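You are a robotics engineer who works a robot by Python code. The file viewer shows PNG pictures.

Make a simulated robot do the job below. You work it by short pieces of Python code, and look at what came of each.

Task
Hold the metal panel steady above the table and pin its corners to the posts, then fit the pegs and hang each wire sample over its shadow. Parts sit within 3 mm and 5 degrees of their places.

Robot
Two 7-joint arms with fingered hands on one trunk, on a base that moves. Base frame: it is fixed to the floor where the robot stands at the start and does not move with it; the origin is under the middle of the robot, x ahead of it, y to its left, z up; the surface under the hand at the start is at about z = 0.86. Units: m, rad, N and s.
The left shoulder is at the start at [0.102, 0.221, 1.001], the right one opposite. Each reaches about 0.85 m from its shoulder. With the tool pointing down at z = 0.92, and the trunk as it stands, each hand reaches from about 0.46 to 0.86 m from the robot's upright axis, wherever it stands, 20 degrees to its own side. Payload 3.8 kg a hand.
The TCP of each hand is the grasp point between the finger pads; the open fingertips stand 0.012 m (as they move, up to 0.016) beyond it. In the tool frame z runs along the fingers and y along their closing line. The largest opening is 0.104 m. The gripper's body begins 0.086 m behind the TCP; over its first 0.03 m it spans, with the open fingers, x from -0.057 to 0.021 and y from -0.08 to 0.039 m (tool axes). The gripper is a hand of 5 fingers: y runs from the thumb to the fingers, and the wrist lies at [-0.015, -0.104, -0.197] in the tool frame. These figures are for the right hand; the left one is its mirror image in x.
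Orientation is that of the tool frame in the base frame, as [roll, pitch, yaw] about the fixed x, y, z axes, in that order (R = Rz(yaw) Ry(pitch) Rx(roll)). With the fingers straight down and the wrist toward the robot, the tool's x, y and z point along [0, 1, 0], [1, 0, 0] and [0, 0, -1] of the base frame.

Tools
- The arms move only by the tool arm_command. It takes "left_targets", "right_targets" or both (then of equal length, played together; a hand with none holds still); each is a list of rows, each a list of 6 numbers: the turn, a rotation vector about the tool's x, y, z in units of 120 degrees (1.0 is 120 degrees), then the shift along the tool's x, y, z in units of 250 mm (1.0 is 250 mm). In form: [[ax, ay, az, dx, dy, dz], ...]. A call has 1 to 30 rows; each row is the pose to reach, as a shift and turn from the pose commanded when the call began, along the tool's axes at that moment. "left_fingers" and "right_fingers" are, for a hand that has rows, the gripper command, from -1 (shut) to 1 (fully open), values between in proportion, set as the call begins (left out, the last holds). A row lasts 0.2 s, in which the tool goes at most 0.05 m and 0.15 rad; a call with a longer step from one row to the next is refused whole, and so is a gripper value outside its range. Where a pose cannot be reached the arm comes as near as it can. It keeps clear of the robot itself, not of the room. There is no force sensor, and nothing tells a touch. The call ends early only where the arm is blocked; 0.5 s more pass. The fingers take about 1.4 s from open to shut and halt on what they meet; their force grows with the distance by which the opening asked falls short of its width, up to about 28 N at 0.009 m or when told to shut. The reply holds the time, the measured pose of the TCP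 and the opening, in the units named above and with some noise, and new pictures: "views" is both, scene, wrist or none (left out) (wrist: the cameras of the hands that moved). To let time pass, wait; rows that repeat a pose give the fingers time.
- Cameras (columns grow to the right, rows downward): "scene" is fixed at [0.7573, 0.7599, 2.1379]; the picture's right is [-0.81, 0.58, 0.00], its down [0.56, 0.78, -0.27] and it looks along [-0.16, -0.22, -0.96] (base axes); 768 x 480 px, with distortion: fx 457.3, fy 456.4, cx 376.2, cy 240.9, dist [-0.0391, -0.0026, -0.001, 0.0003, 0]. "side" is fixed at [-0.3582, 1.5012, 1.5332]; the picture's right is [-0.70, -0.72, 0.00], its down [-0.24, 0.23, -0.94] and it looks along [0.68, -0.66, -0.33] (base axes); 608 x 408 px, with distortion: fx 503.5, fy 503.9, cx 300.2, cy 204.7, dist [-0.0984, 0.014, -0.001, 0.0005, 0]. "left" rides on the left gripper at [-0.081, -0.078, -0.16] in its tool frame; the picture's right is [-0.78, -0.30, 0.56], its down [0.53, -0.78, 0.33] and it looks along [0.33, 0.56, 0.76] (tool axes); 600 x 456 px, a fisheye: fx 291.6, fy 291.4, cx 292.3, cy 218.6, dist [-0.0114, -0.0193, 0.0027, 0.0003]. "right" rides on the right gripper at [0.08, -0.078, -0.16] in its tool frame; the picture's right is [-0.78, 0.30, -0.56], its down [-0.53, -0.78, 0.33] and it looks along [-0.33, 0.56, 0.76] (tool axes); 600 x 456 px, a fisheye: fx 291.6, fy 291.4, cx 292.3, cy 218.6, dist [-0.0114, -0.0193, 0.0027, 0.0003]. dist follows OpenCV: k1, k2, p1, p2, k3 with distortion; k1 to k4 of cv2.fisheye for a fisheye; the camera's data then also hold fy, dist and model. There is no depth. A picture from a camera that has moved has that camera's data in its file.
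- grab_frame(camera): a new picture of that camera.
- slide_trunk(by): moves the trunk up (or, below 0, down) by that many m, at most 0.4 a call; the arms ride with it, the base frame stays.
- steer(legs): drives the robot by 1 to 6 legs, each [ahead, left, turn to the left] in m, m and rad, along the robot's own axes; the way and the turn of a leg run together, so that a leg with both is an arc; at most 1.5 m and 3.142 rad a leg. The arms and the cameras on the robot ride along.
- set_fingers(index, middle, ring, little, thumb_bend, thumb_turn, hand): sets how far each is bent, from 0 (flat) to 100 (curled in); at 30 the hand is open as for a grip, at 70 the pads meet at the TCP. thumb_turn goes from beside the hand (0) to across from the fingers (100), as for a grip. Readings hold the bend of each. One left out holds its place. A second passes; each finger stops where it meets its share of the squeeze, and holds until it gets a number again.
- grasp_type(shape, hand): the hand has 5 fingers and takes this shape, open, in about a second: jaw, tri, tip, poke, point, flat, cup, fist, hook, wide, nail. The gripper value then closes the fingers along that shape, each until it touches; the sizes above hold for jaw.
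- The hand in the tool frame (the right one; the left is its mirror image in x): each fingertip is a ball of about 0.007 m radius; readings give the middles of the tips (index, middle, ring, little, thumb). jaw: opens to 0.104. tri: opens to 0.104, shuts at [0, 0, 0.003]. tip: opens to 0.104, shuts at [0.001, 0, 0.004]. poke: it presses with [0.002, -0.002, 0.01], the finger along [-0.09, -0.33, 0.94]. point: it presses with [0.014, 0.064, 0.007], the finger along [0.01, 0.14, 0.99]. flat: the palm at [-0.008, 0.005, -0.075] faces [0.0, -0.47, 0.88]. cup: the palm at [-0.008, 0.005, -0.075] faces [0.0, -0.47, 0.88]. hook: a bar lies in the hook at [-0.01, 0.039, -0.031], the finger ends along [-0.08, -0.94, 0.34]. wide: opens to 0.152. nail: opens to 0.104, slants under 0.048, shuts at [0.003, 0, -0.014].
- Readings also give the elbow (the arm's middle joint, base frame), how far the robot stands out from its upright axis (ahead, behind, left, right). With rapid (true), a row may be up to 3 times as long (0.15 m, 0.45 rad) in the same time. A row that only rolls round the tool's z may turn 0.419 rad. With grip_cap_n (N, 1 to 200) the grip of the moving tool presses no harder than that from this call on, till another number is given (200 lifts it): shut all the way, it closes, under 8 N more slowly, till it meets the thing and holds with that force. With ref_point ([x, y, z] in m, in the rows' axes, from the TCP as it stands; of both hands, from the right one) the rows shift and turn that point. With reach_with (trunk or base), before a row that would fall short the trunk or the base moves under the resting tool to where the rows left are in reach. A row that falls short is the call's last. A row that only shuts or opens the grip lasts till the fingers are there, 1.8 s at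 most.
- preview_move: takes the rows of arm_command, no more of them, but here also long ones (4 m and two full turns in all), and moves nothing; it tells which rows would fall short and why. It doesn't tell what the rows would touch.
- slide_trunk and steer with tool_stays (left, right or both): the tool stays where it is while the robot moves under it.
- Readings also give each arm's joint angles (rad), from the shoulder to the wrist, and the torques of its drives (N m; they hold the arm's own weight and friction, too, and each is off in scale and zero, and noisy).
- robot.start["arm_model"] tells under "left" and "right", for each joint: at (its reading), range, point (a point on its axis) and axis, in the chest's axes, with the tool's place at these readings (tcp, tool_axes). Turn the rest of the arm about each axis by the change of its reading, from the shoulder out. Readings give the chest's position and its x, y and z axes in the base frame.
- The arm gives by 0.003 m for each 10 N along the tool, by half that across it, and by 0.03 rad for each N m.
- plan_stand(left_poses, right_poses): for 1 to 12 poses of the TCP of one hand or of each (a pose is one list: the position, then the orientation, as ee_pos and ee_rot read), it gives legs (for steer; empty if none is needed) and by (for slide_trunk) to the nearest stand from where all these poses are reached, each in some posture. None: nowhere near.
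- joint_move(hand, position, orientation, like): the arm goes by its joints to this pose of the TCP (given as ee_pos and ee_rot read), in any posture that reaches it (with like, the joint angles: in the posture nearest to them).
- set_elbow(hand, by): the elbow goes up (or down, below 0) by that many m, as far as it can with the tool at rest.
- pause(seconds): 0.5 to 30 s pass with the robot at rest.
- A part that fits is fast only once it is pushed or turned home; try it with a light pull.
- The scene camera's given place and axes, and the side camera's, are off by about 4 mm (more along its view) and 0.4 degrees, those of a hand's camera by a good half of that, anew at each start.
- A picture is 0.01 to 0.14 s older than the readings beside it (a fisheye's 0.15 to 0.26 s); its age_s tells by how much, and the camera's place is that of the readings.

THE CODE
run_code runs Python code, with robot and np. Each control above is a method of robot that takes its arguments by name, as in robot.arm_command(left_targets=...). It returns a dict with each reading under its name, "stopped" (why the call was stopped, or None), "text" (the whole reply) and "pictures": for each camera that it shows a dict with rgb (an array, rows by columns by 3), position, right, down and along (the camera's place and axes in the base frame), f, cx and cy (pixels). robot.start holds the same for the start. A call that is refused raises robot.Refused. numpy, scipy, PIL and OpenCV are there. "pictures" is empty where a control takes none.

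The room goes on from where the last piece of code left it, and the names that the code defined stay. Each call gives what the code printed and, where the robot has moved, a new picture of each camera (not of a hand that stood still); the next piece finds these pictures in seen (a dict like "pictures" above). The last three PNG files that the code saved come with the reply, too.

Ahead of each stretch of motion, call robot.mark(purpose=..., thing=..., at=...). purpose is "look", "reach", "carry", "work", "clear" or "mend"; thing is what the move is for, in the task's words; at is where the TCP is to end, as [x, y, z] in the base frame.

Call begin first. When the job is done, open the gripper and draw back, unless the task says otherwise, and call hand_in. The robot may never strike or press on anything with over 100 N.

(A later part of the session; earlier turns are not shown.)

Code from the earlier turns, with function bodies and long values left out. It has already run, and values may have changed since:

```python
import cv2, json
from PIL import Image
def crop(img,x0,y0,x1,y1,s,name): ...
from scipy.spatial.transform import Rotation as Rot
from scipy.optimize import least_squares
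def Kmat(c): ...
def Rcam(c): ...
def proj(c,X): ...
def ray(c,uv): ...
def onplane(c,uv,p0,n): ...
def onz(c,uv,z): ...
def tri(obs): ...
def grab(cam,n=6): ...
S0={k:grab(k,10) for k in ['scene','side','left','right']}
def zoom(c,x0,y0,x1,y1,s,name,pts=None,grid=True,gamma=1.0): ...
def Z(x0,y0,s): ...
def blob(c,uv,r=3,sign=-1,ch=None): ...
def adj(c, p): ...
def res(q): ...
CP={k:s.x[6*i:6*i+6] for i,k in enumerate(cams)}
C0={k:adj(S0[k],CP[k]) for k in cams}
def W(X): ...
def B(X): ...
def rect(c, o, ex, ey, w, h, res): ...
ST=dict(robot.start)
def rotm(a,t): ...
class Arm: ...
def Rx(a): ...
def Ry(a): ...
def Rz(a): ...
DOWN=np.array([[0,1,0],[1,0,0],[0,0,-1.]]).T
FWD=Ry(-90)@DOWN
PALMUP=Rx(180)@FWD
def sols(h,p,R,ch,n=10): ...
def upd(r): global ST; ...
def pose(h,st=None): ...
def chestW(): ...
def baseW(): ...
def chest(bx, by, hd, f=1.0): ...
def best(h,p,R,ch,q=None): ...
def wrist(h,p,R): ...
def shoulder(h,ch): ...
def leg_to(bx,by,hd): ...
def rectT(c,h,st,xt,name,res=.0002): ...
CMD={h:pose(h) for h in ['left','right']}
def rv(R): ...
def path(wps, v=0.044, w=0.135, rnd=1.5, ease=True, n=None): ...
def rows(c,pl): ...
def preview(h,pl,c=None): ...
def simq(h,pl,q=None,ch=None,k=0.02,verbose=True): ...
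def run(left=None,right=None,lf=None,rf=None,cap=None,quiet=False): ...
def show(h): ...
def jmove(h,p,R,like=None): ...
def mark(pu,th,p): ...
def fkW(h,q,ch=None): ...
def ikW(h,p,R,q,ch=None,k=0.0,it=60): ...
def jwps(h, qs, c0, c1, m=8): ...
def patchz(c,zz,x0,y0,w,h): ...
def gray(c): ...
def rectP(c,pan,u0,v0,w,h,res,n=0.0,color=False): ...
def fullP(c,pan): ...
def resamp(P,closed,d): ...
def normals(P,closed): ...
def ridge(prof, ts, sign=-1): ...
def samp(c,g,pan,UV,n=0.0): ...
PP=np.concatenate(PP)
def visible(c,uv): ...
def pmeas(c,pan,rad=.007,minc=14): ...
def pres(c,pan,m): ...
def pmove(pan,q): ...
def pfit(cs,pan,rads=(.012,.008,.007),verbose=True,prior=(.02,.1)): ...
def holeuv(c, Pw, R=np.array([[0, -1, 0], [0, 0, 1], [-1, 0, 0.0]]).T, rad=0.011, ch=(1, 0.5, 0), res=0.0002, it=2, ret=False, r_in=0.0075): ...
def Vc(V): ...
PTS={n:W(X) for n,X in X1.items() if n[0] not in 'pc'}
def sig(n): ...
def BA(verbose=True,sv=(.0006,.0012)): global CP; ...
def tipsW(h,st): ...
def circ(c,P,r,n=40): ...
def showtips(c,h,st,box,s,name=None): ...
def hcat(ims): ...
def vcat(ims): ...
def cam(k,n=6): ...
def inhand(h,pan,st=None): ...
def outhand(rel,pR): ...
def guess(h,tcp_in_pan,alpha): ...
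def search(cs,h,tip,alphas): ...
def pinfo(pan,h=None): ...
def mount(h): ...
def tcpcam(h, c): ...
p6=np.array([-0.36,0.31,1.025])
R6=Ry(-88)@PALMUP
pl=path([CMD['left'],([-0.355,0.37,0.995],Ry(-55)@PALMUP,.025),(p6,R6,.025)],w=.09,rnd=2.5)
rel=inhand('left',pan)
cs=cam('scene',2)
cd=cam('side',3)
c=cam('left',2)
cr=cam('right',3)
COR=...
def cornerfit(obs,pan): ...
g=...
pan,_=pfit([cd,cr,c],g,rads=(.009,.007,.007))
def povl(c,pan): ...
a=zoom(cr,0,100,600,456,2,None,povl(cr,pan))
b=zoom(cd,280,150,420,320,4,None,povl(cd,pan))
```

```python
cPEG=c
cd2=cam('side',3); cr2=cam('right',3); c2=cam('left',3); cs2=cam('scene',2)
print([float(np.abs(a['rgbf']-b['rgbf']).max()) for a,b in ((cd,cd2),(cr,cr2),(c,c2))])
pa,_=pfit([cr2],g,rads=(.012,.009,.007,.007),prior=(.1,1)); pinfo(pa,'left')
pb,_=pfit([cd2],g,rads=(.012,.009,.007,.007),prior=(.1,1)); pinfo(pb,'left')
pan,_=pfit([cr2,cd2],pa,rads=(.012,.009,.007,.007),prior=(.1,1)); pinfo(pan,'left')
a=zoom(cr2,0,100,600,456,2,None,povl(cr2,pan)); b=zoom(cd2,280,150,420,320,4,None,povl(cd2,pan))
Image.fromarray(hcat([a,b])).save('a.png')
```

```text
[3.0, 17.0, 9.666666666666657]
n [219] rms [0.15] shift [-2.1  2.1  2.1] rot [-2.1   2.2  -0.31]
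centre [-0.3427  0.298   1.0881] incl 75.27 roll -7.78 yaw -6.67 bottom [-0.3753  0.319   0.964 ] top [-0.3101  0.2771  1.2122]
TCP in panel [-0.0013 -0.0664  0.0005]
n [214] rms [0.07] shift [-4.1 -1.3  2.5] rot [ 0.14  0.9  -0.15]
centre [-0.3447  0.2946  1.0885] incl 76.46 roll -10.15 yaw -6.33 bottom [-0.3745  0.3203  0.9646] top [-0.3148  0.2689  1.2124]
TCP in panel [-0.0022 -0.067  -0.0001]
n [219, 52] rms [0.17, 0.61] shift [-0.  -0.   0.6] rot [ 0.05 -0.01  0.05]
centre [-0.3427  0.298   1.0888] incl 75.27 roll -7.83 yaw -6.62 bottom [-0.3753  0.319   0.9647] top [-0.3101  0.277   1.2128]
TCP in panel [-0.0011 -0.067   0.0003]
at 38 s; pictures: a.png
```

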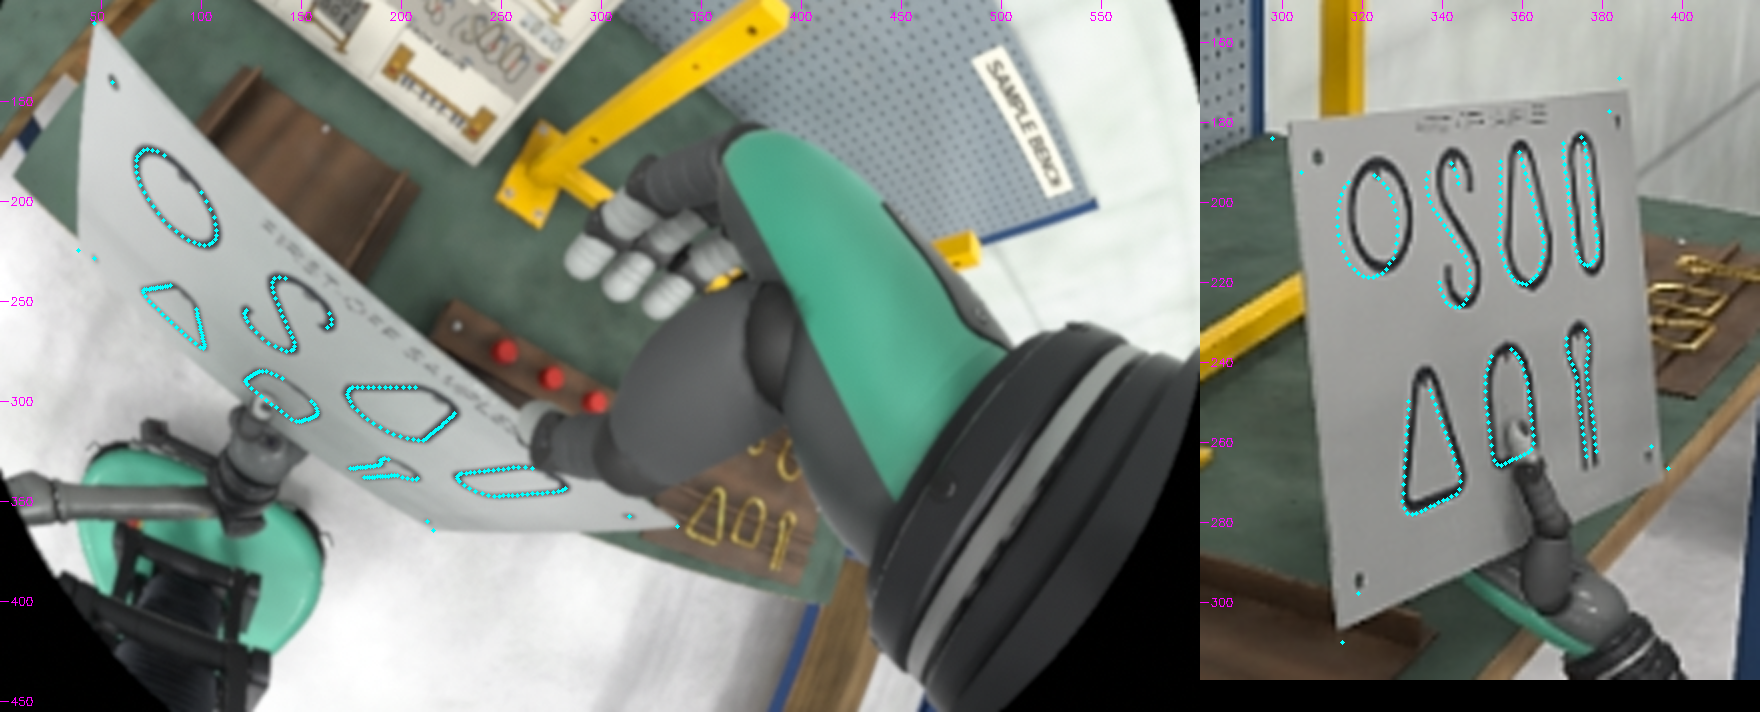

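```python
pan=pb
def topgrasp(pan,depth):
    u,v,n=pan[1].T; return pan[0]+v*(.13-depth)-n*.0015,np.array([-u,-n,-v]).T
pp,Rg=topgrasp(pan,-0.022)
pl=path([CMD['right'],(pp,Rg,.015)],w=.08)
mark('reach','metal panel',topgrasp(pan,0.04)[0])
r=run(right=pl,rf=-0.3)
cd=cam('side',2); cr=cam('right',2)
pa,_=pfit([cr],pan,prior=(.1,1)); pinfo(pa,'left')
pb,_=pfit([cd],pan,prior=(.1,1)); pinfo(pb,'right')
```

```text
["right joints allow a turn about the tool's z of: [1.745, -1.047]"]
right p [-0.307   0.2639  1.2316] dp [ 1.4 -0.5 -1.4] dr [-0.08 -0.07  0.29] open 0.0386 q [ 1.89  0.8  -1.3   1.83 -1.62  1.7  -1.8 ] el [-0.47 -0.07  1.31]
n [17] rms [0.76] shift [ 3.4 -7.  46.9] rot [-1.02 -3.88  1.39]
centre [-0.3412  0.2875  1.1354] incl 80.12 roll -9.51 yaw -4.29 bottom [-0.3632  0.3104  1.0094] top [-0.3193  0.2647  1.2615]
TCP in panel [-0.002  -0.1139 -0.0006]
n [36] rms [0.35] shift [-20.5  44.1  25.3] rot [6.11 2.38 0.05]
centre [-0.3652  0.3387  1.1139] incl 73.66 roll -15.94 yaw -6.82 bottom [-0.4001  0.3773  0.9948] top [-0.3303  0.3     1.233 ]
TCP in panel [ 0.0321  0.1457 -0.0239]
at 40 s; pictures: scene, right, side
```

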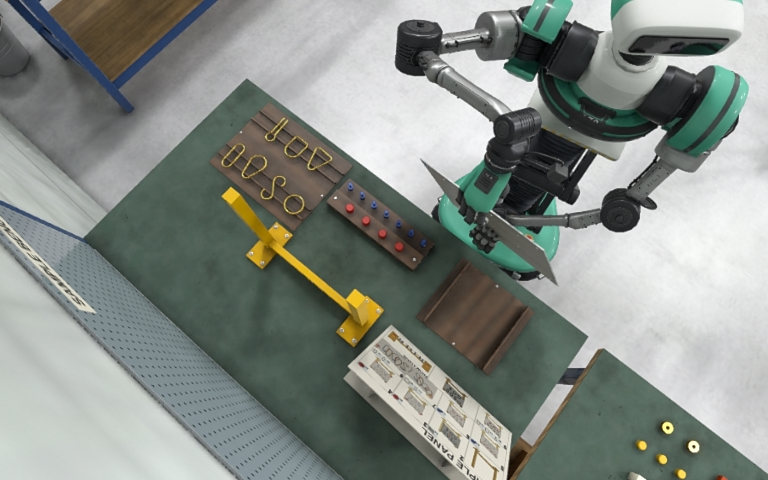

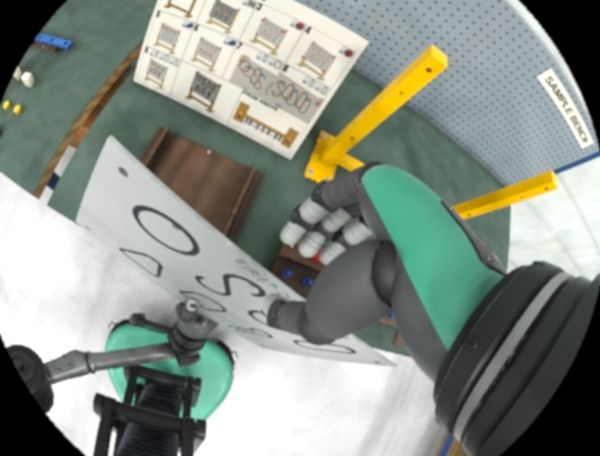

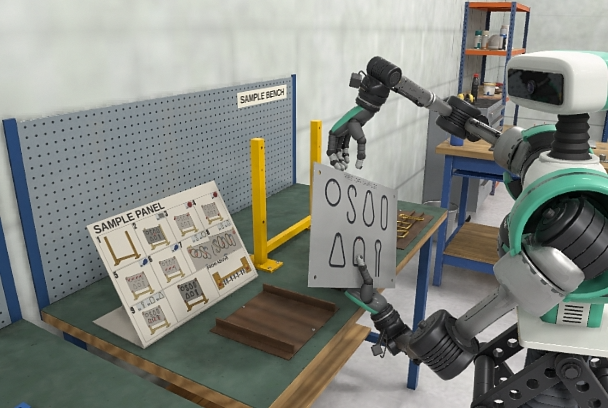

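```python
cs=cam('scene',1); c=cam('left',2)
g=cornerfit([(cd,'TL',(314,163)),(cd,'TR',(398,190)),(cd,'BL',(307.5,287)),(cd,'BR',(393,287)),(cs,'TL',(557,285)),(cs,'TR',(421,159)),(cr,'TL',(110,136)),(cr,'TR',(395,364))],pan)
pinfo(g,'left')
pa,_=pfit([cr],g,prior=(.1,1)); pinfo(pa,'left')
pb,_=pfit([cd],g,prior=(.1,1)); pinfo(pb,'right')
print(cr['age_s'],cd['age_s'],ST['left_fingertips'],ST['left_bend'],ST['clock'])
zoom(c,100,50,600,400,2.5,'a.png',gamma=.7)
```

```text
[ -7.2   7.1  -2.6  -1.2  -2.6   8.9   2.1  -0.3 -12.6 -25.3   0.4  -0.5
  -4.6  -5.8  -0.2  -0.2]
centre [-0.3422  0.2832  1.0728] incl 78.13 roll -19.20 yaw -11.41 bottom [-0.3671  0.3307  0.9544] top [-0.3173  0.2357  1.1912]
TCP in panel [-0.0052 -0.0563  0.0081]
n [23] rms [0.53] shift [-2.  -2.   9.7] rot [ 3.28 -1.63  0.  ]
centre [-0.3442  0.2812  1.0824] incl 79.48 roll -22.75 yaw -10.81 bottom [-0.3658  0.3354  0.9663] top [-0.3226  0.227   1.1986]
TCP in panel [-0.0005 -0.0655  0.0049]
n [71] rms [0.31] shift [ 27.3 -74.3 -36.5] rot [-4.97 -1.7  -3.07]
centre [-0.3149  0.2089  1.0363] incl 81.20 roll -14.76 yaw -13.83 bottom [-0.3339  0.2471  0.9135] top [-0.2959  0.1707  1.1591]
TCP in panel [-0.1032  0.1694  0.0433]
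0.167 0.039 [[-0.0047, 0.0093, 0.0044], [0.0115, 0.0083, 0.0014], [0.0274, 0.0059, -0.001], [0.0416, 0.008, -0.0126], [-0.0005, -0.0036, 0.001]] [69.0, 70.0, 71.0, 71.0, 71.0, 100.0] 39.7
at 40 s; pictures: a.png
```

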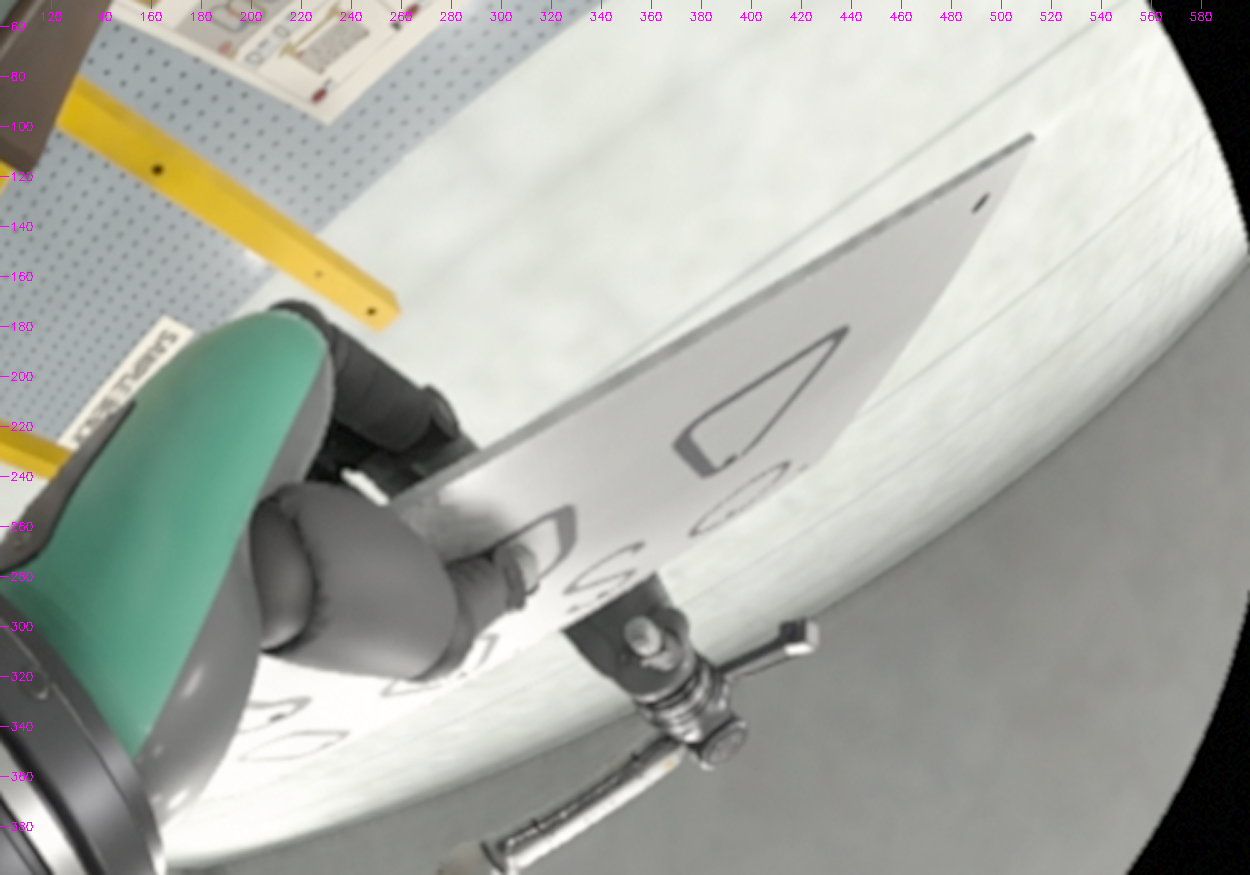

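```python
g=cornerfit([(cd,'TL',(314,163)),(cd,'TR',(398,190)),(cd,'BL',(307.5,287)),(cd,'BR',(393,287)),(cs,'BL',(557,285)),(cs,'TR',(421,159)),(cr,'TL',(110,136)),(cr,'TR',(395,364)),(c,'BL',(513,106))],pan)
pinfo(g,'left')
pa,_=pfit([cr],g,rads=(.009,.007,.007),prior=(.1,1)); pinfo(pa,'left')
pb,_=pfit([cd],g,rads=(.009,.007,.007),prior=(.1,1)); pinfo(pb,'right')
a=zoom(cr,0,100,600,456,2,None,povl(cr,pa)); b=zoom(cd,280,130,420,320,4,None,povl(cd,pb))
Image.fromarray(hcat([a,b])).save('a.png')
print('BR',pa[0]+pa[1]@[.19,-.13,0]); print(np.round([(pa[1].T@(t-pa[0])) for t in tipsW('right',ST)],3))
```

```text
[-0.2 -1.7 -1.5  0.3  0.4 -0.3  1.   0.9  1.   1.1 -2.  -1.5 -0.   0.3
  0.7  0.5  0.5 -1.1]
centre [-0.346   0.279   1.0809] incl 78.23 roll -22.91 yaw -10.33 bottom [-0.3701  0.3336  0.9654] top [-0.3219  0.2244  1.1965]
TCP in panel [-0.0034 -0.0649  0.0024]
n [92] rms [0.29] shift [-1.9  0.6  2. ] rot [ 0.2  -0.24  0.03]
centre [-0.3479  0.2796  1.083 ] incl 78.43 roll -23.16 yaw -10.20 bottom [-0.3716  0.3345  0.9675] top [-0.3243  0.2247  1.1984]
TCP in panel [-0.0022 -0.0661  0.0002]
n [220] rms [0.08] shift [-2.1  0.8  1.4] rot [-0.13  0.14 -0.09]
centre [-0.348   0.2797  1.0823] incl 78.14 roll -22.76 yaw -10.47 bottom [-0.3723  0.3341  0.9668] top [-0.3238  0.2254  1.1979]
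TCP in panel [-0.0509  0.147  -0.0045]
BR [-0.4052159   0.16312205  0.89282963]
[[-0.057  0.14  -0.03 ]
 [-0.04   0.145 -0.031]
 [-0.026  0.152 -0.032]
 [-0.013  0.167 -0.035]
 [-0.051  0.145  0.021]]
at 40 s; pictures: a.png
```

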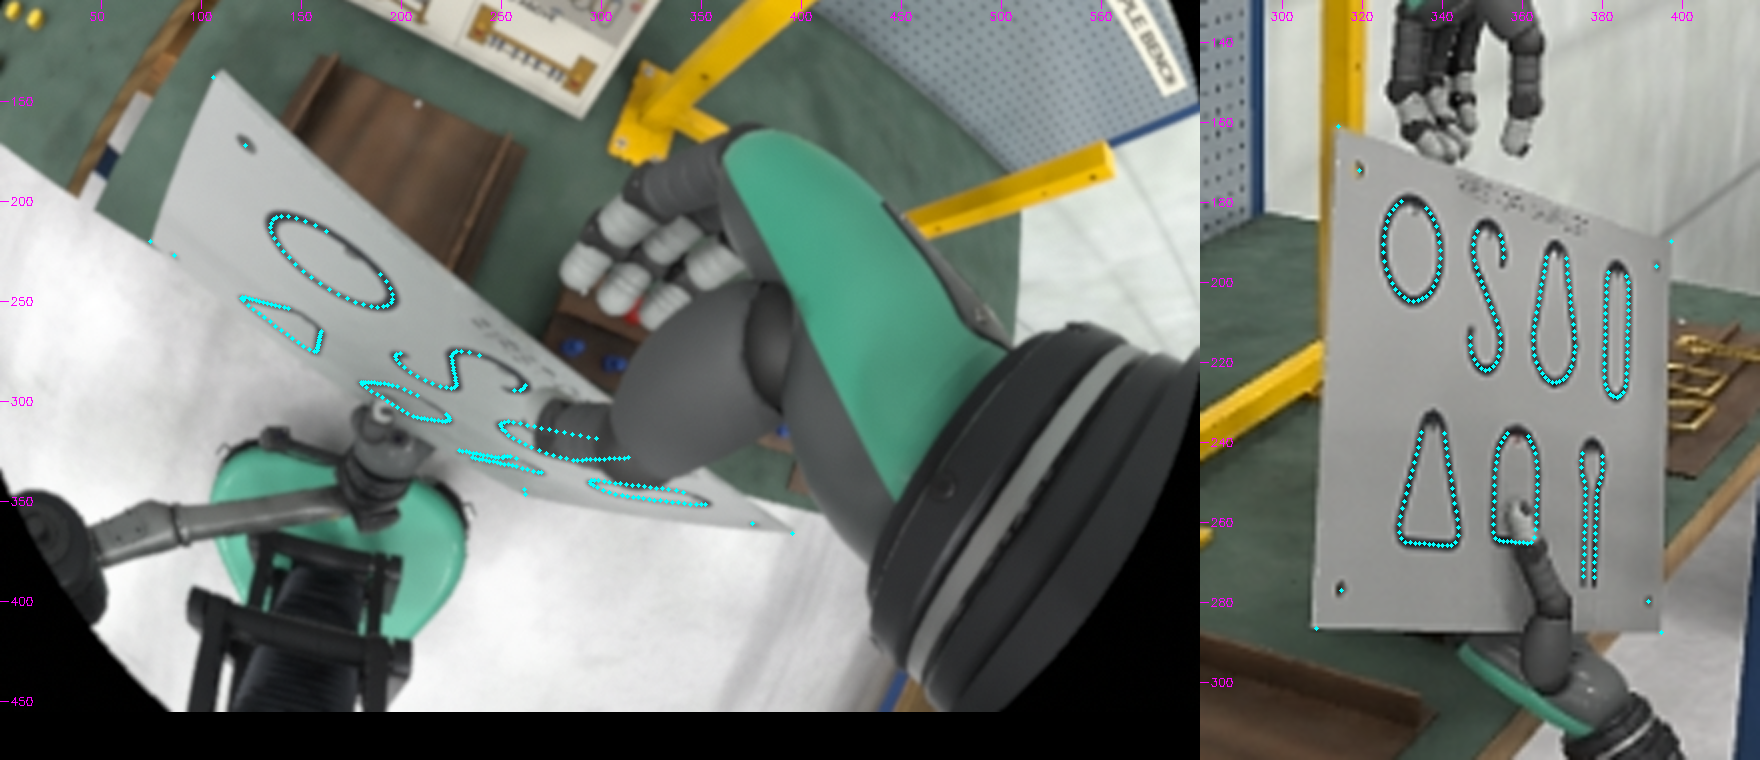

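```python
pan=(0.5*(pa[0]+pb[0]),pb[1])
pp,Rg=topgrasp(pan,-0.005); pgr,_=topgrasp(pan,0.042)
pl=path([CMD['right'],(pp,Rg,.018),(pgr,Rg,.015)],w=.1)
preview('right',pl)
mark('reach','metal panel',pgr)
r=run(right=pl)
cd=cam('side',2); cr=cam('right',2)
pb,_=pfit([cd],pan,prior=(.1,1)); pinfo(pb,'right')
pa,_=pfit([cr],pb,prior=(.1,1)); pinfo(pa,'right')
```

```text
every row is in reach
right fingertips at the last pose, as now bent (base frame): [[0.386, 0.618, 1.153], [0.388, 0.603, 1.147], [0.391, 0.587, 1.144], [0.398, 0.568, 1.148], [0.339, 0.603, 1.165]]
["right joints allow a turn about the tool's z of: [5.236, -0.873]"]
right p [-0.3321  0.2418  1.1602] dp [-2.  -1.  -0.3] dr [-0.03 -0.05  0.28] open 0.0386 q [ 1.68  1.12 -1.28  2.16 -1.68  1.41 -1.64] el [-0.52 -0.13  1.26]
n [219] rms [0.08] shift [ 0.4  0.7 -0.1] rot [-0.39  0.06  0.54]
centre [-0.3476  0.2804  1.0826] incl 77.87 roll -22.37 yaw -10.00 bottom [-0.3725  0.3337  0.9667] top [-0.3227  0.227   1.1985]
TCP in panel [0.0029 0.088  0.001 ]
n [149] rms [0.14] shift [-0.8 -0.9  0.1] rot [ 0.22 -0.13 -0.2 ]
centre [-0.3484  0.2795  1.0827] incl 78.07 roll -22.61 yaw -10.14 bottom [-0.3728  0.3333  0.9669] top [-0.3239  0.2256  1.1984]
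TCP in panel [ 0.0015  0.0877 -0.    ]
at 42 s; pictures: scene, right, side
```

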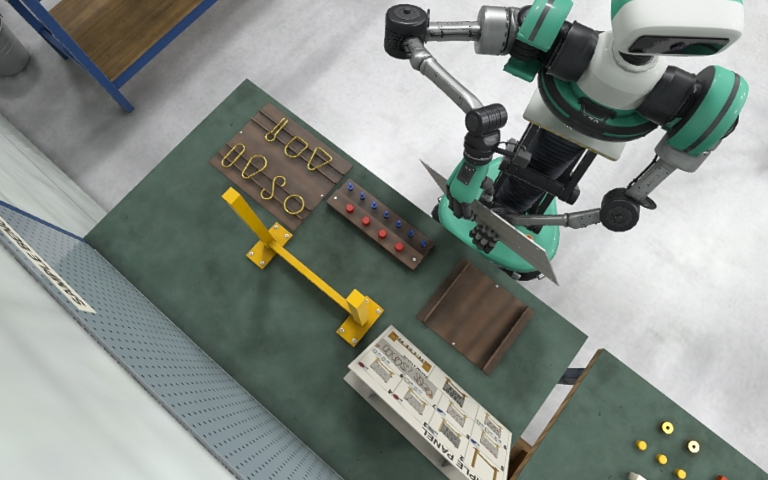

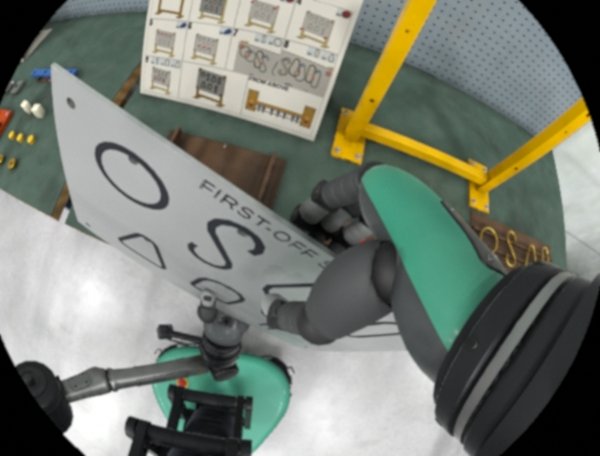

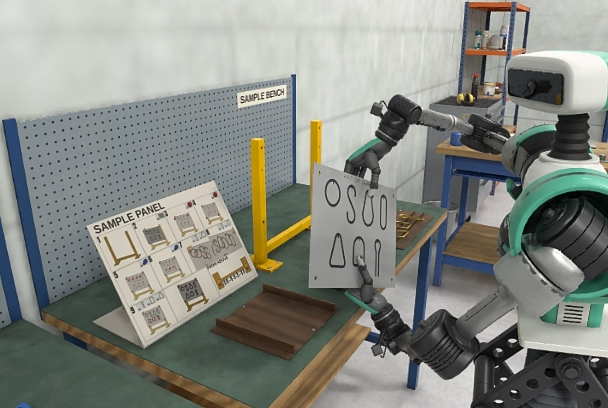

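```python
p,R=CMD['right']; pc_=p+R@[0.002,0.001,0]
r=run(right=[(pc_,R)]*3,rf=-1)
print(ST['right_bend'],ST['right_fingertips'])
cr=cam('right',1); pa,_=pfit([cr],pa,prior=(.1,1)); pinfo(pa,'right')
UP=np.array([[0,-1,0],[0,0,1],[-1,0,0.]]).T
piv=pose('left')[0]
dR=rv(UP@pa[1].T)
p,R=CMD['right']
wps=[CMD['right']]+[(piv+Rot.from_rotvec(dR*s).as_matrix()@(p-piv),Rot.from_rotvec(dR*s).as_matrix()@R) for s in (.25,.5,.75,1)]
print(np.round(wps[-1][0],3),np.round(np.degrees(rv(wps[-1][1]@DOWN.T)),1))
pl=path(wps,v=.015,w=.06,rnd=2); print(len(pl)); preview('right',pl)
```

```text
["right joints allow a turn about the tool's z of: [5.236, -0.873]"]
right p [-0.3308  0.2428  1.16  ] dp [-2.  -1.6 -1.1] dr [-0.03 -0.05  0.16] open 0.0203 q [ 1.68  1.11 -1.28  2.15 -1.69  1.41 -1.64] el [-0.53 -0.13  1.27]
[64.0, 65.0, 66.0, 66.0, 60.0, 100.0] [[0.0062, 0.0152, 0.0044], [-0.0112, 0.014, 0.0038], [-0.0272, 0.013, 0.0001], [-0.0431, 0.0137, -0.0115], [0.0013, -0.0186, 0.0035]]
n [165] rms [0.15] shift [-1.5 -0.  -1.2] rot [0.2  0.21 0.59]
centre [-0.3499  0.2794  1.0815] incl 77.58 roll -22.76 yaw -9.68 bottom [-0.3753  0.3334  0.966 ] top [-0.3244  0.2254  1.197 ]
TCP in panel [-0.0004  0.0887 -0.0017]
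[-0.359  0.308  1.179] [ 0.2 -0.5 -0.8]
11
every row is in reach
right fingertips at the last pose, as now bent (base frame): [[0.325, 0.67, 1.175], [0.328, 0.653, 1.175], [0.331, 0.636, 1.178], [0.335, 0.623, 1.191], [0.305, 0.658, 1.176]]
at 43 s; pictures: scene, right, side
```

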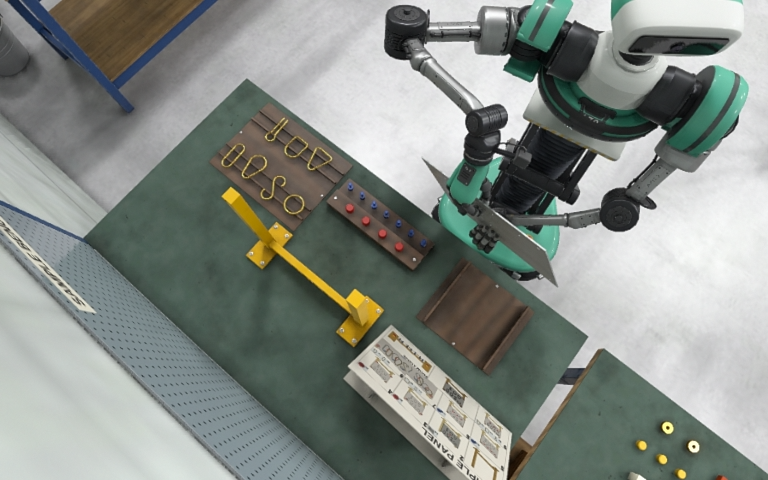

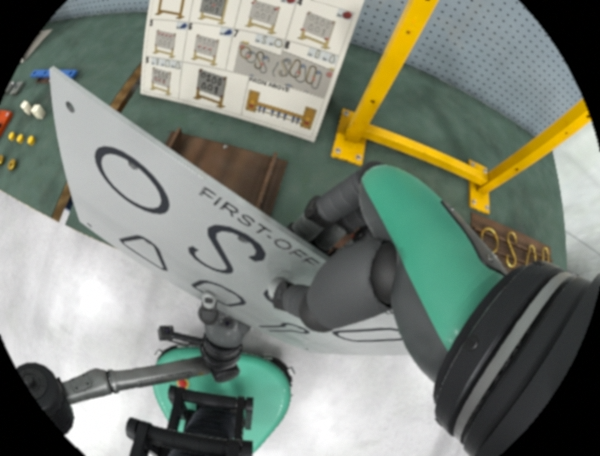

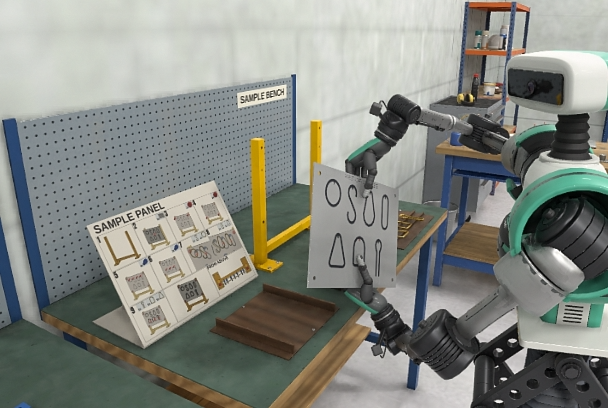

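```python
r=run(right=[CMD['right']],rf=-1)
print(ST['clock'],ST['right_bend'],ST['right_fingertips'])
if ST['right_opening']<0.006:
    mark('carry','metal panel',wps[-1][0])
    r=run(right=pl)
    print(ST['right_fingertips'],ST['left_fingertips'])
    cd=cam('side',2); cr=cam('right',2)
    g=(pose('right')[0]-UP@[0,0.088,-.001],UP)
    pb,_=pfit([cd],g,prior=(.1,1)); pinfo(pb,'left')
    pa,_=pfit([cr],pb,prior=(.1,1)); pinfo(pa,'right')
```

```text
["right joints allow a turn about the tool's z of: [5.236, -0.873]"]
right p [-0.3308  0.2427  1.1596] dp [-2.  -1.7 -1.5] dr [-0.13  0.02  0.3 ] open 0.0004 q [ 1.68  1.11 -1.28  2.15 -1.69  1.41 -1.64] el [-0.53 -0.13  1.26]
44.1 [71.0, 71.0, 71.0, 71.0, 68.0, 100.0] [[0.007, 0.0035, 0.0029], [-0.0101, 0.0036, 0.0029], [-0.0271, 0.005, -0.0015], [-0.0418, 0.0031, -0.0117], [0.0013, -0.0071, 0.002]]
["right joints allow a turn about the tool's z of: [5.061, -1.222]"]
right p [-0.3593  0.3075  1.18  ] dp [-0.7 -0.8  0.9] dr [-0.33  0.11  0.36] open 0.0001 q [ 1.9   0.68 -1.42  2.13 -1.88  1.76 -1.58] el [-0.46 -0.03  1.32]
[[0.0063, 0.0039, 0.0041], [-0.0112, 0.0038, 0.0029], [-0.0263, 0.0039, -0.0016], [-0.0418, 0.0021, -0.0115], [0.0013, -0.0071, 0.002]] [[-0.004, 0.0081, 0.0042], [0.0113, 0.0084, 0.0036], [0.0276, 0.0071, -0.0005], [0.0416, 0.008, -0.0126], [0.0006, -0.0029, 0.0005]]
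n [121] rms [0.09] shift [0.  0.4 0.3] rot [-0.67 -1.2  -4.42]
centre [-0.3602  0.3079  1.0923] incl 91.18 roll 0.63 yaw -4.42 bottom [-0.3576  0.3063  0.9623] top [-0.3629  0.3095  1.2223]
TCP in panel [-0.0037 -0.0661  0.0015]
n [192] rms [0.15] shift [-1.1 -2.2 -0.3] rot [-0.24 -0.12  0.35]
centre [-0.3613  0.3057  1.092 ] incl 91.30 roll 0.86 yaw -4.07 bottom [-0.3584  0.3035  0.962 ] top [-0.3643  0.3078  1.2219]
TCP in panel [-0.0007  0.088  -0.004 ]
at 47 s; pictures: scene, right, side
```

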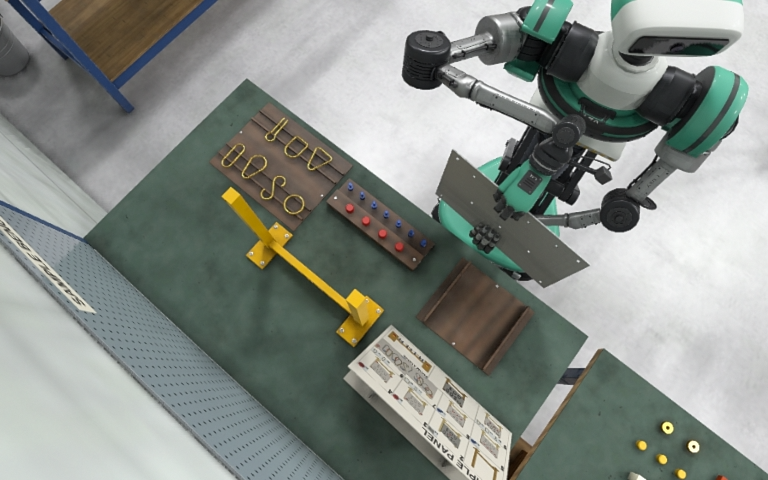

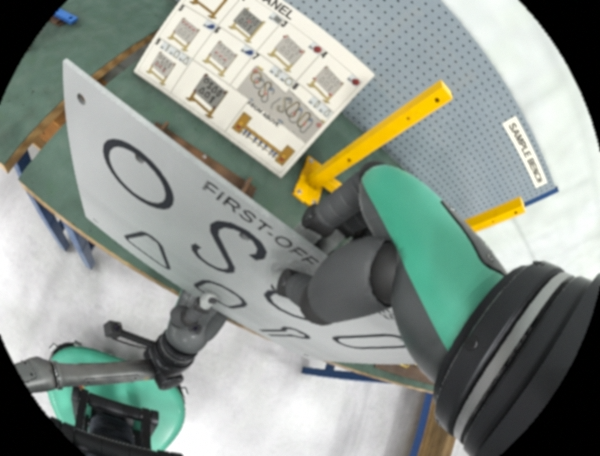

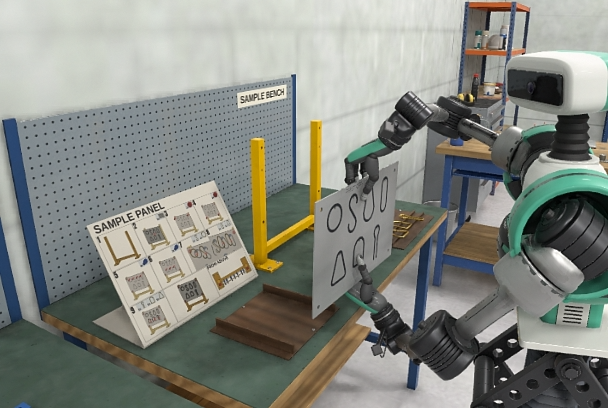

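```python
cPEG=cam('left',10); STP=dict(ST)
def prof(c,xy,z0=0.855,z1=0.925,wd=.05,res=.0001,gam=.6):
    d=np.r_[np.array(xy)-W(c['position'])[:2],0]; d/=np.linalg.norm(d); u=np.cross(d,[0,0,1])
    im=rect(c,np.r_[xy,z1]-u*wd/2,u,[0,0,-1],wd,z1-z0,res); im=np.ascontiguousarray((255*(im/255.)**gam).astype(np.uint8))
    for zz in np.arange(z0,z1,.005):
        Y=int((z1-zz)/res); cv2.line(im,(0,Y),(25,Y),(255,0,255),1); cv2.line(im,(im.shape[1]//2-3,Y),(im.shape[1]//2+3,Y),(0,255,255),1); cv2.putText(im,'%d'%round(zz*1000),(27,Y+4),0,.4,(255,0,255),1)
    for uu in np.arange(-.02,.021,.005):
        X=int((uu+wd/2)/res); cv2.line(im,(X,0),(X,15),(255,0,255),1)
    return im
Image.fromarray(hcat([prof(cPEG,PTS[n][:2]) for n in ('blue6','blue5','red3')])).save('a.png')
Image.fromarray(hcat([prof(C0['side'],PTS[n][:2],gam=.8) for n in ('blue6','red3')]+[prof(adj(S0['right'],CP['right']),PTS['red0'][:2],gam=.8)])).save('b.png')
cs0=adj(S0['scene'],CP['scene']); cr0=adj(S0['right'],CP['right']); cl0=adj(S0['left'],CP['left'])
Image.fromarray(vcat([rect(c_,[-0.17,0.21,0.9076],[0,-1,0],[-1,0,0],.35,.12,.00025) for c_ in (cs0,cl0,cr0)])).save('c.png')
```

```text
at 47 s; pictures: a.png, b.png, c.png
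```

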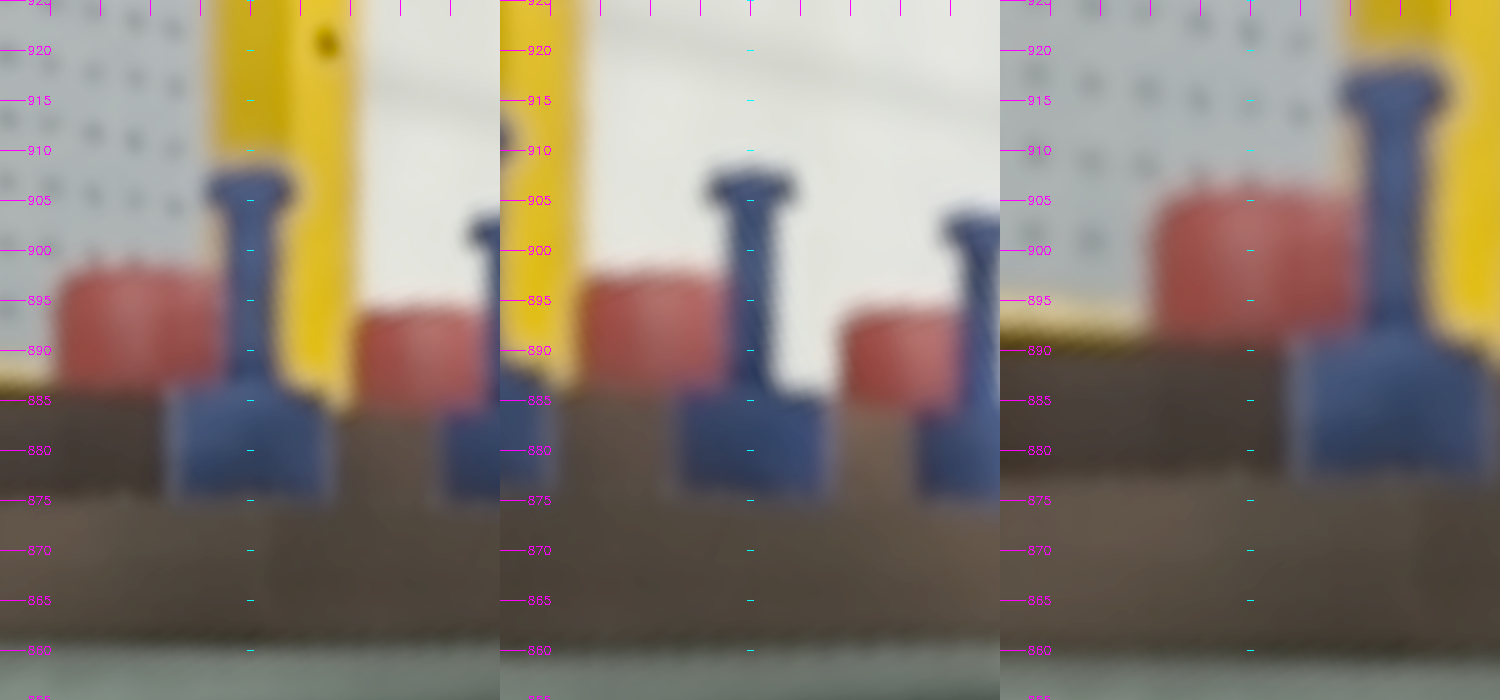

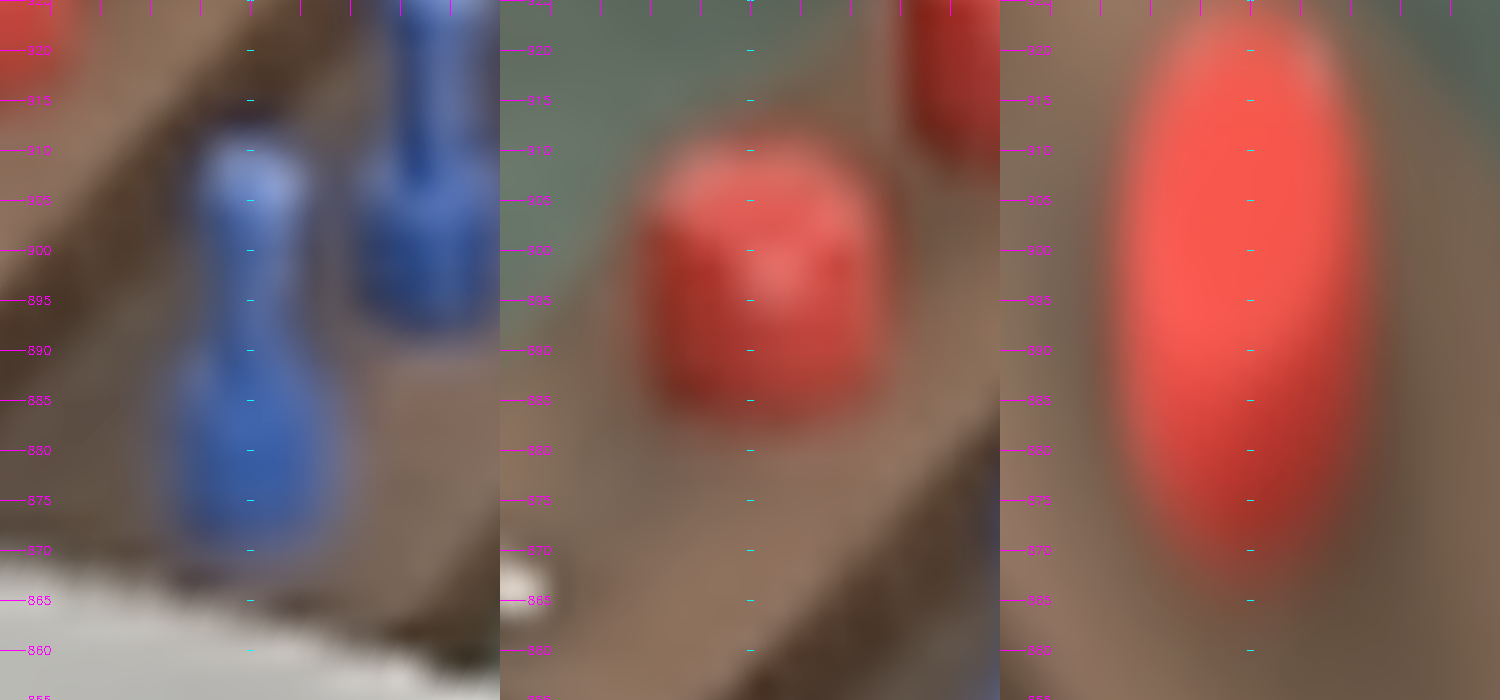

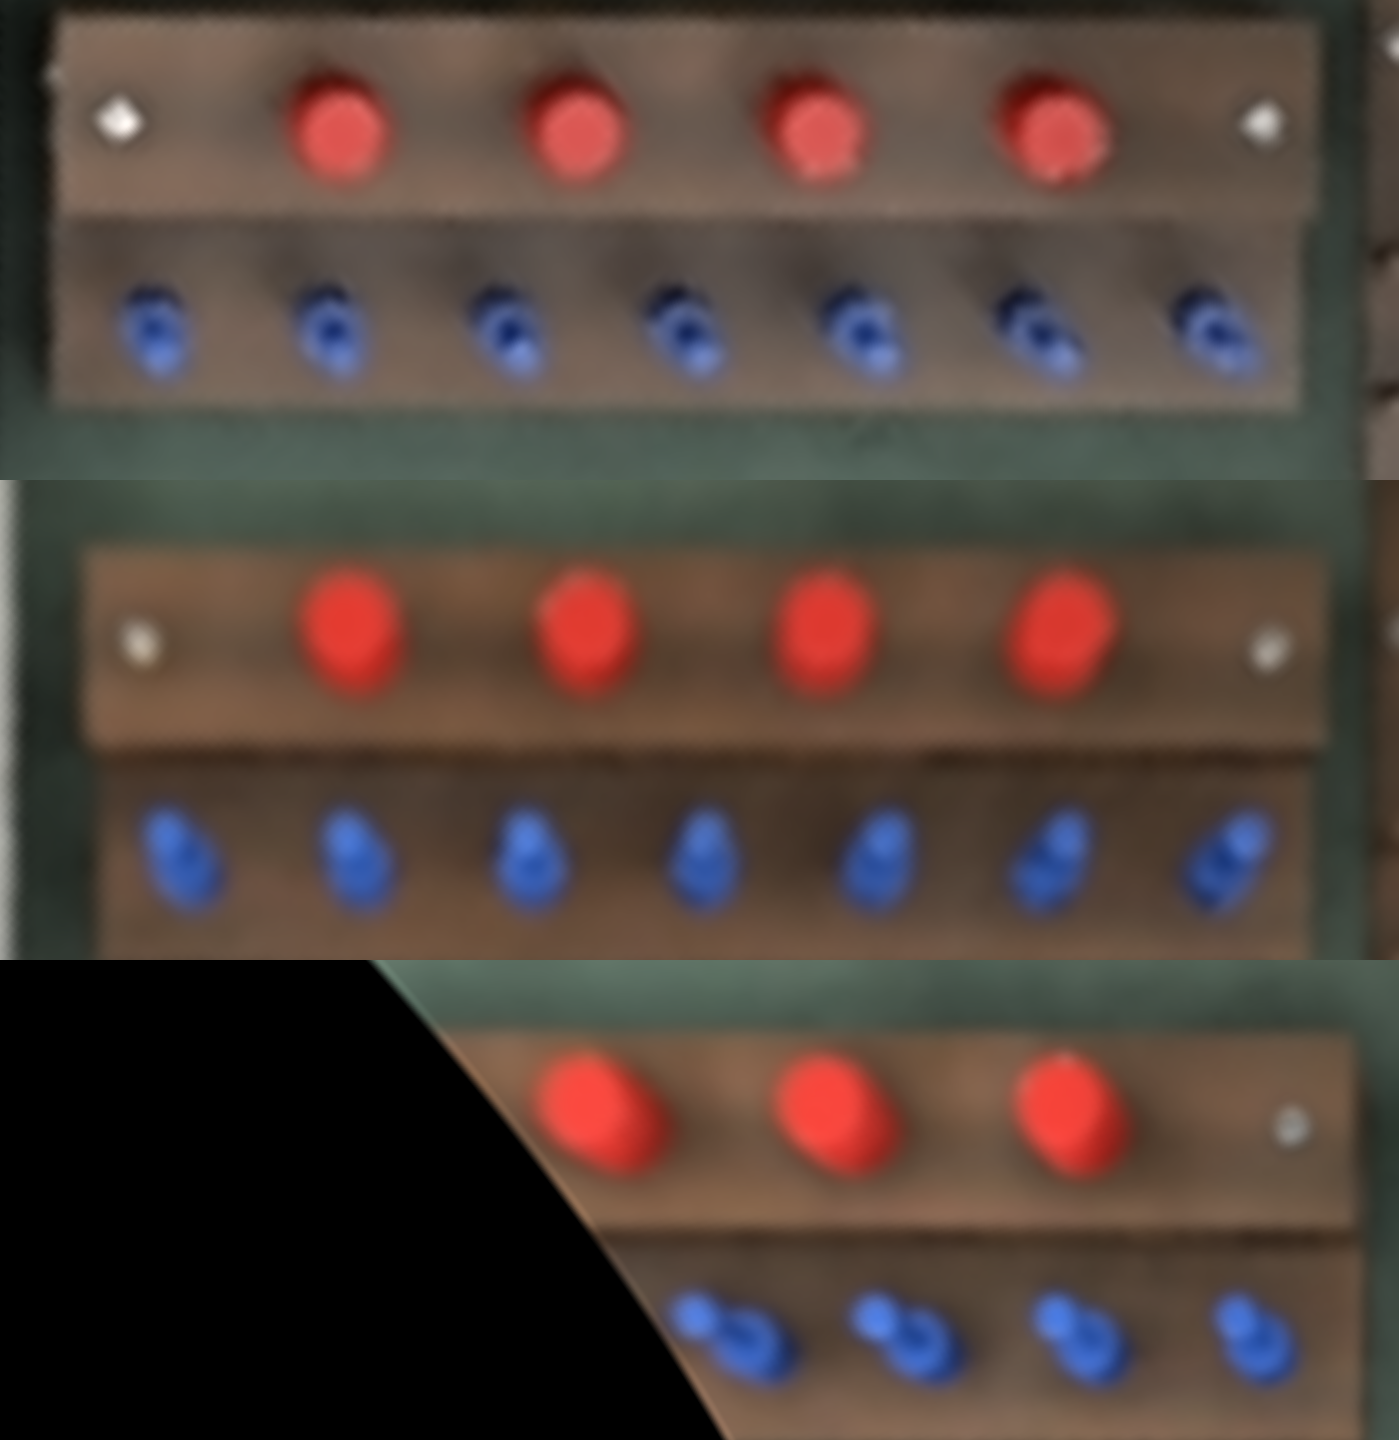

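```python
def handsph(h,opn=0.03):
    s=1 if h=='right' else -1; o=opn/2
    L=[]
    for x,zt,yp in ((0.006,.004,.024),(-0.011,.004,.032),(-0.027,0,.036),(-0.043,-.012,.024)):
        L+=[(x,.007+o,zt,.0075),(x,(yp+.007)/2+.003+o*.9,zt-.013,.008),(x,yp+o*.65,-.034 if x>-.04 else -.041,.010),(x*1.1,.028,-.075,.013),(x*1.05,(yp+o*.65+.028)/2,-.055,.011)]
    L+=[(0.005,0,-.095,.018),(-.04,0,-.095,.018),(-.018,0.005,-.095,.018),(-.015,-.03,-.11,.03),(0,-.008-o,.003,.008),(0,-.02-o*.62,-.019,.011),(0,-.032-o*.25,-.053,.013),(0,-.032,-.08,.02),
        (-.015,-.055,-.132,.042),(-.015,-.075,-.158,.042),(-.015,-.104,-.197,.055),(.085,-.085,-.17,.025),(.05,-.082,-.165,.012)]
    L=np.array(L); L[:,0]*=s; return L
def armsph(h,q,ch=None,opn=.03):
    p,R,ps=fkW(h,q,ch); H=handsph(h,opn)
    L=[np.c_[p+H[:,:3]@R.T,H[:,3]]]
    L.append(np.array([np.r_[ps[5]*(1-t)+ps[3]*t,.04] for t in (.15,.3,.45,.6,.75)]+[np.r_[ps[3],.068]]+[np.r_[ps[3]*(1-t)+ps[1]*t,.05] for t in (.3,.6)]))
    return np.vstack(L)
OBS={'table':([-0.343,-0.61,0.78],[0.35,0.684,0.8625]),'postL':([0,.153,.86],[.03,.184,1.246]),'postR':([0,-.187,.86],[.03,-.156,1.246]),'bar':([.003,-.17,.88],[.028,.17,.925]),
 'trayR':([-.229,-.125,.86],[-.178,.193,.891]),'trayB':([-.284,-.125,.86],[-.229,.193,.875]),'holder':([-.305,.275,.86],[-.085,.53,.888]),'board':([-.32,-.495,.86],[-.06,-.145,.88]),'footL':([-.043,.137,.86],[.085,.202,.875]),'footR':([-.043,-.202,.86],[.085,-.137,.875])}
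for i in range(4): x,y,_=PTS['red%d'%i]; OBS['red%d'%i]=([x-.011,y-.011,.89],[x+.011,y+.011,.908])
for i in range(7): x,y,_=PTS['blue%d'%i]; OBS['blue%d'%i]=([x-.006,y-.006,.87],[x+.006,y+.006,.909])
for k_ in range(6): OBS['sheet%d'%k_]=([-.026+.025*k_,.23,.86],[.2,.67,.866+.044*(k_+1)])
def boxd(S,lo,hi):
    d=np.maximum(np.array(lo)-S[:,:3],S[:,:3]-np.array(hi)); return (np.linalg.norm(np.maximum(d,0),axis=1)+np.minimum(d.max(1),0)-S[:,3])
def clear(S,skip=(),pan=None,other=None):
    out={n:boxd(S,*b).min() for n,b in OBS.items() if n not in skip}
    if pan is not None: out['panel']=boxd(np.c_[(S[:,:3]-pan[0])@pan[1],S[:,3]],[-.19,-.13,-.003],[.19,.13,0]).min()
    if other is not None: out['arm']=(np.linalg.norm(S[:,None,:3]-other[None,:,:3],axis=2)-S[:,None,3]-other[None,:,3]).min()
    return out
def report(Ss,skip=(),pan=None,other=None,lim=.04):
    best={}
    for i,S in enumerate(Ss):
        for n,d in clear(S,skip,pan[i] if isinstance(pan,list) else pan,other[i] if isinstance(other,list) else other).items():
            if n not in best or d<best[n][0]: best[n]=(d,i)
    print('clear:',{n:(round(d*1e3),i) for n,(d,i) in sorted(best.items(),key=lambda a:a[1][0]) if d<lim})
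standB=(-0.65,0.03,0)
chB=chest(*standB); chA=chestW()
def B2A(p,R):  # same pose relative to the robot
    x,y,h=baseW(); T=Rz(h-standB[2]); return np.array([x,y,0])+T@(np.array(p)-[standB[0],standB[1],0]),T@R
pRb=np.array([-0.06,0.0,1.215]); pLb=np.array([-0.215,0.125,0.99])
pRa,RRa=B2A(pRb,DOWN); pLa,RLa=B2A(pLb,DOWN); print(np.round(pRa,3),np.round(pLa,3))
for h,p,R in (('left',pLb,DOWN),('left',[-.204,.125,.904],DOWN),('left',[-.015,.17,1.222],FWD),('left',[-.015,.17,1.222],Rx(-40)@FWD),('left',[-.015,-.17,1.222],FWD),('left',[-.015,-.17,1.222],Rx(40)@FWD),('right',[0,0,1.2],DOWN)):
    print(h,p,[(round(m,2),np.round(q,2).tolist(),np.round(el,2).tolist()) for m,q,el in sols(h,p,R,chB,16) if (q[5]<0)==(h=='left')][:1])
```

```text
[-0.196  0.374  1.215] [-0.371  0.47   0.99 ]
left [-0.215  0.125  0.99 ] [(np.float64(0.3), [1.31, 0.86, -1.44, 2.22, 0.71, -1.46, 1.37], [-0.42, 0.45, 1.18])]
left [-0.204, 0.125, 0.904] [(np.float64(0.43), [0.36, 0.47, -0.67, 2.08, 0.13, -1.52, 0.78], [-0.52, 0.37, 1.0])]
left [-0.015, 0.17, 1.222] [(np.float64(0.74), [0.68, 0.58, -0.75, 1.78, -1.38, -0.78, 1.87], [-0.46, 0.39, 1.05])]
left [-0.015, 0.17, 1.222] []
left [-0.015, -0.17, 1.222] [(np.float64(0.05), [1.13, -0.35, -1.24, 0.81, -1.37, -1.17, 1.87], [-0.39, 0.12, 1.13])]
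left [-0.015, -0.17, 1.222] [(np.float64(0.35), [1.26, -0.05, -1.4, 1.2, -1.02, -0.85, 1.16], [-0.35, 0.21, 1.15])]
right [0, 0, 1.2] [(np.float64(0.62), [1.98, 0.22, -1.7, 1.02, -1.72, 1.26, -2.3], [-0.35, -0.23, 1.34])]
at 47 s; pictures: none, as the robot has not moved
```

```python
mark('clear','metal panel',pose('left')[0])
r=run(left=[CMD['left']],lf=-0.55)
print(ST['clock'],ST['left_opening'],ST['right_fingertips'])
cd=cam('side',2); cr=cam('right',2)
pb,_=pfit([cd],pb,prior=(.1,1)); pinfo(pb,'right')
pa,_=pfit([cr],pb,prior=(.1,1)); pinfo(pa,'right')
```

```text
["left joints allow a turn about the tool's z of: [0.524, -1.745]"]
left p [-0.3586  0.3094  1.0265] dp [ 1.4 -0.6  1.5] dr [ 0.11  0.06 -0.08] open 0.0331 q [ 0.7   0.02 -1.66  1.   -1.8  -1.68 -0.88] el [-0.62  0.53  1.01]
48.2 0.0331 [[0.0061, 0.0049, 0.0044], [-0.013, 0.0026, 0.0027], [-0.0272, 0.0025, -0.0011], [-0.0433, 0.0011, -0.0132], [0.0013, -0.0071, 0.002]]
n [216] rms [0.07] shift [-5.4 -0.3 -2.4] rot [ 0.29  3.58 -3.06]
centre [-0.3657  0.3076  1.0899] incl 87.57 roll 0.71 yaw -7.44 bottom [-0.3712  0.3067  0.96  ] top [-0.3602  0.3085  1.2198]
TCP in panel [ 0.0005  0.0876 -0.0034]
n [208] rms [0.13] shift [ 2.6 -2.2 -0.2] rot [-0.03 -1.14  0.33]
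centre [-0.3631  0.3053  1.0897] incl 88.71 roll 0.60 yaw -7.13 bottom [-0.366   0.3043  0.9598] top [-0.3602  0.3063  1.2197]
TCP in panel [-0.0015  0.0876 -0.0024]
at 48 s; pictures: scene, left, side
```

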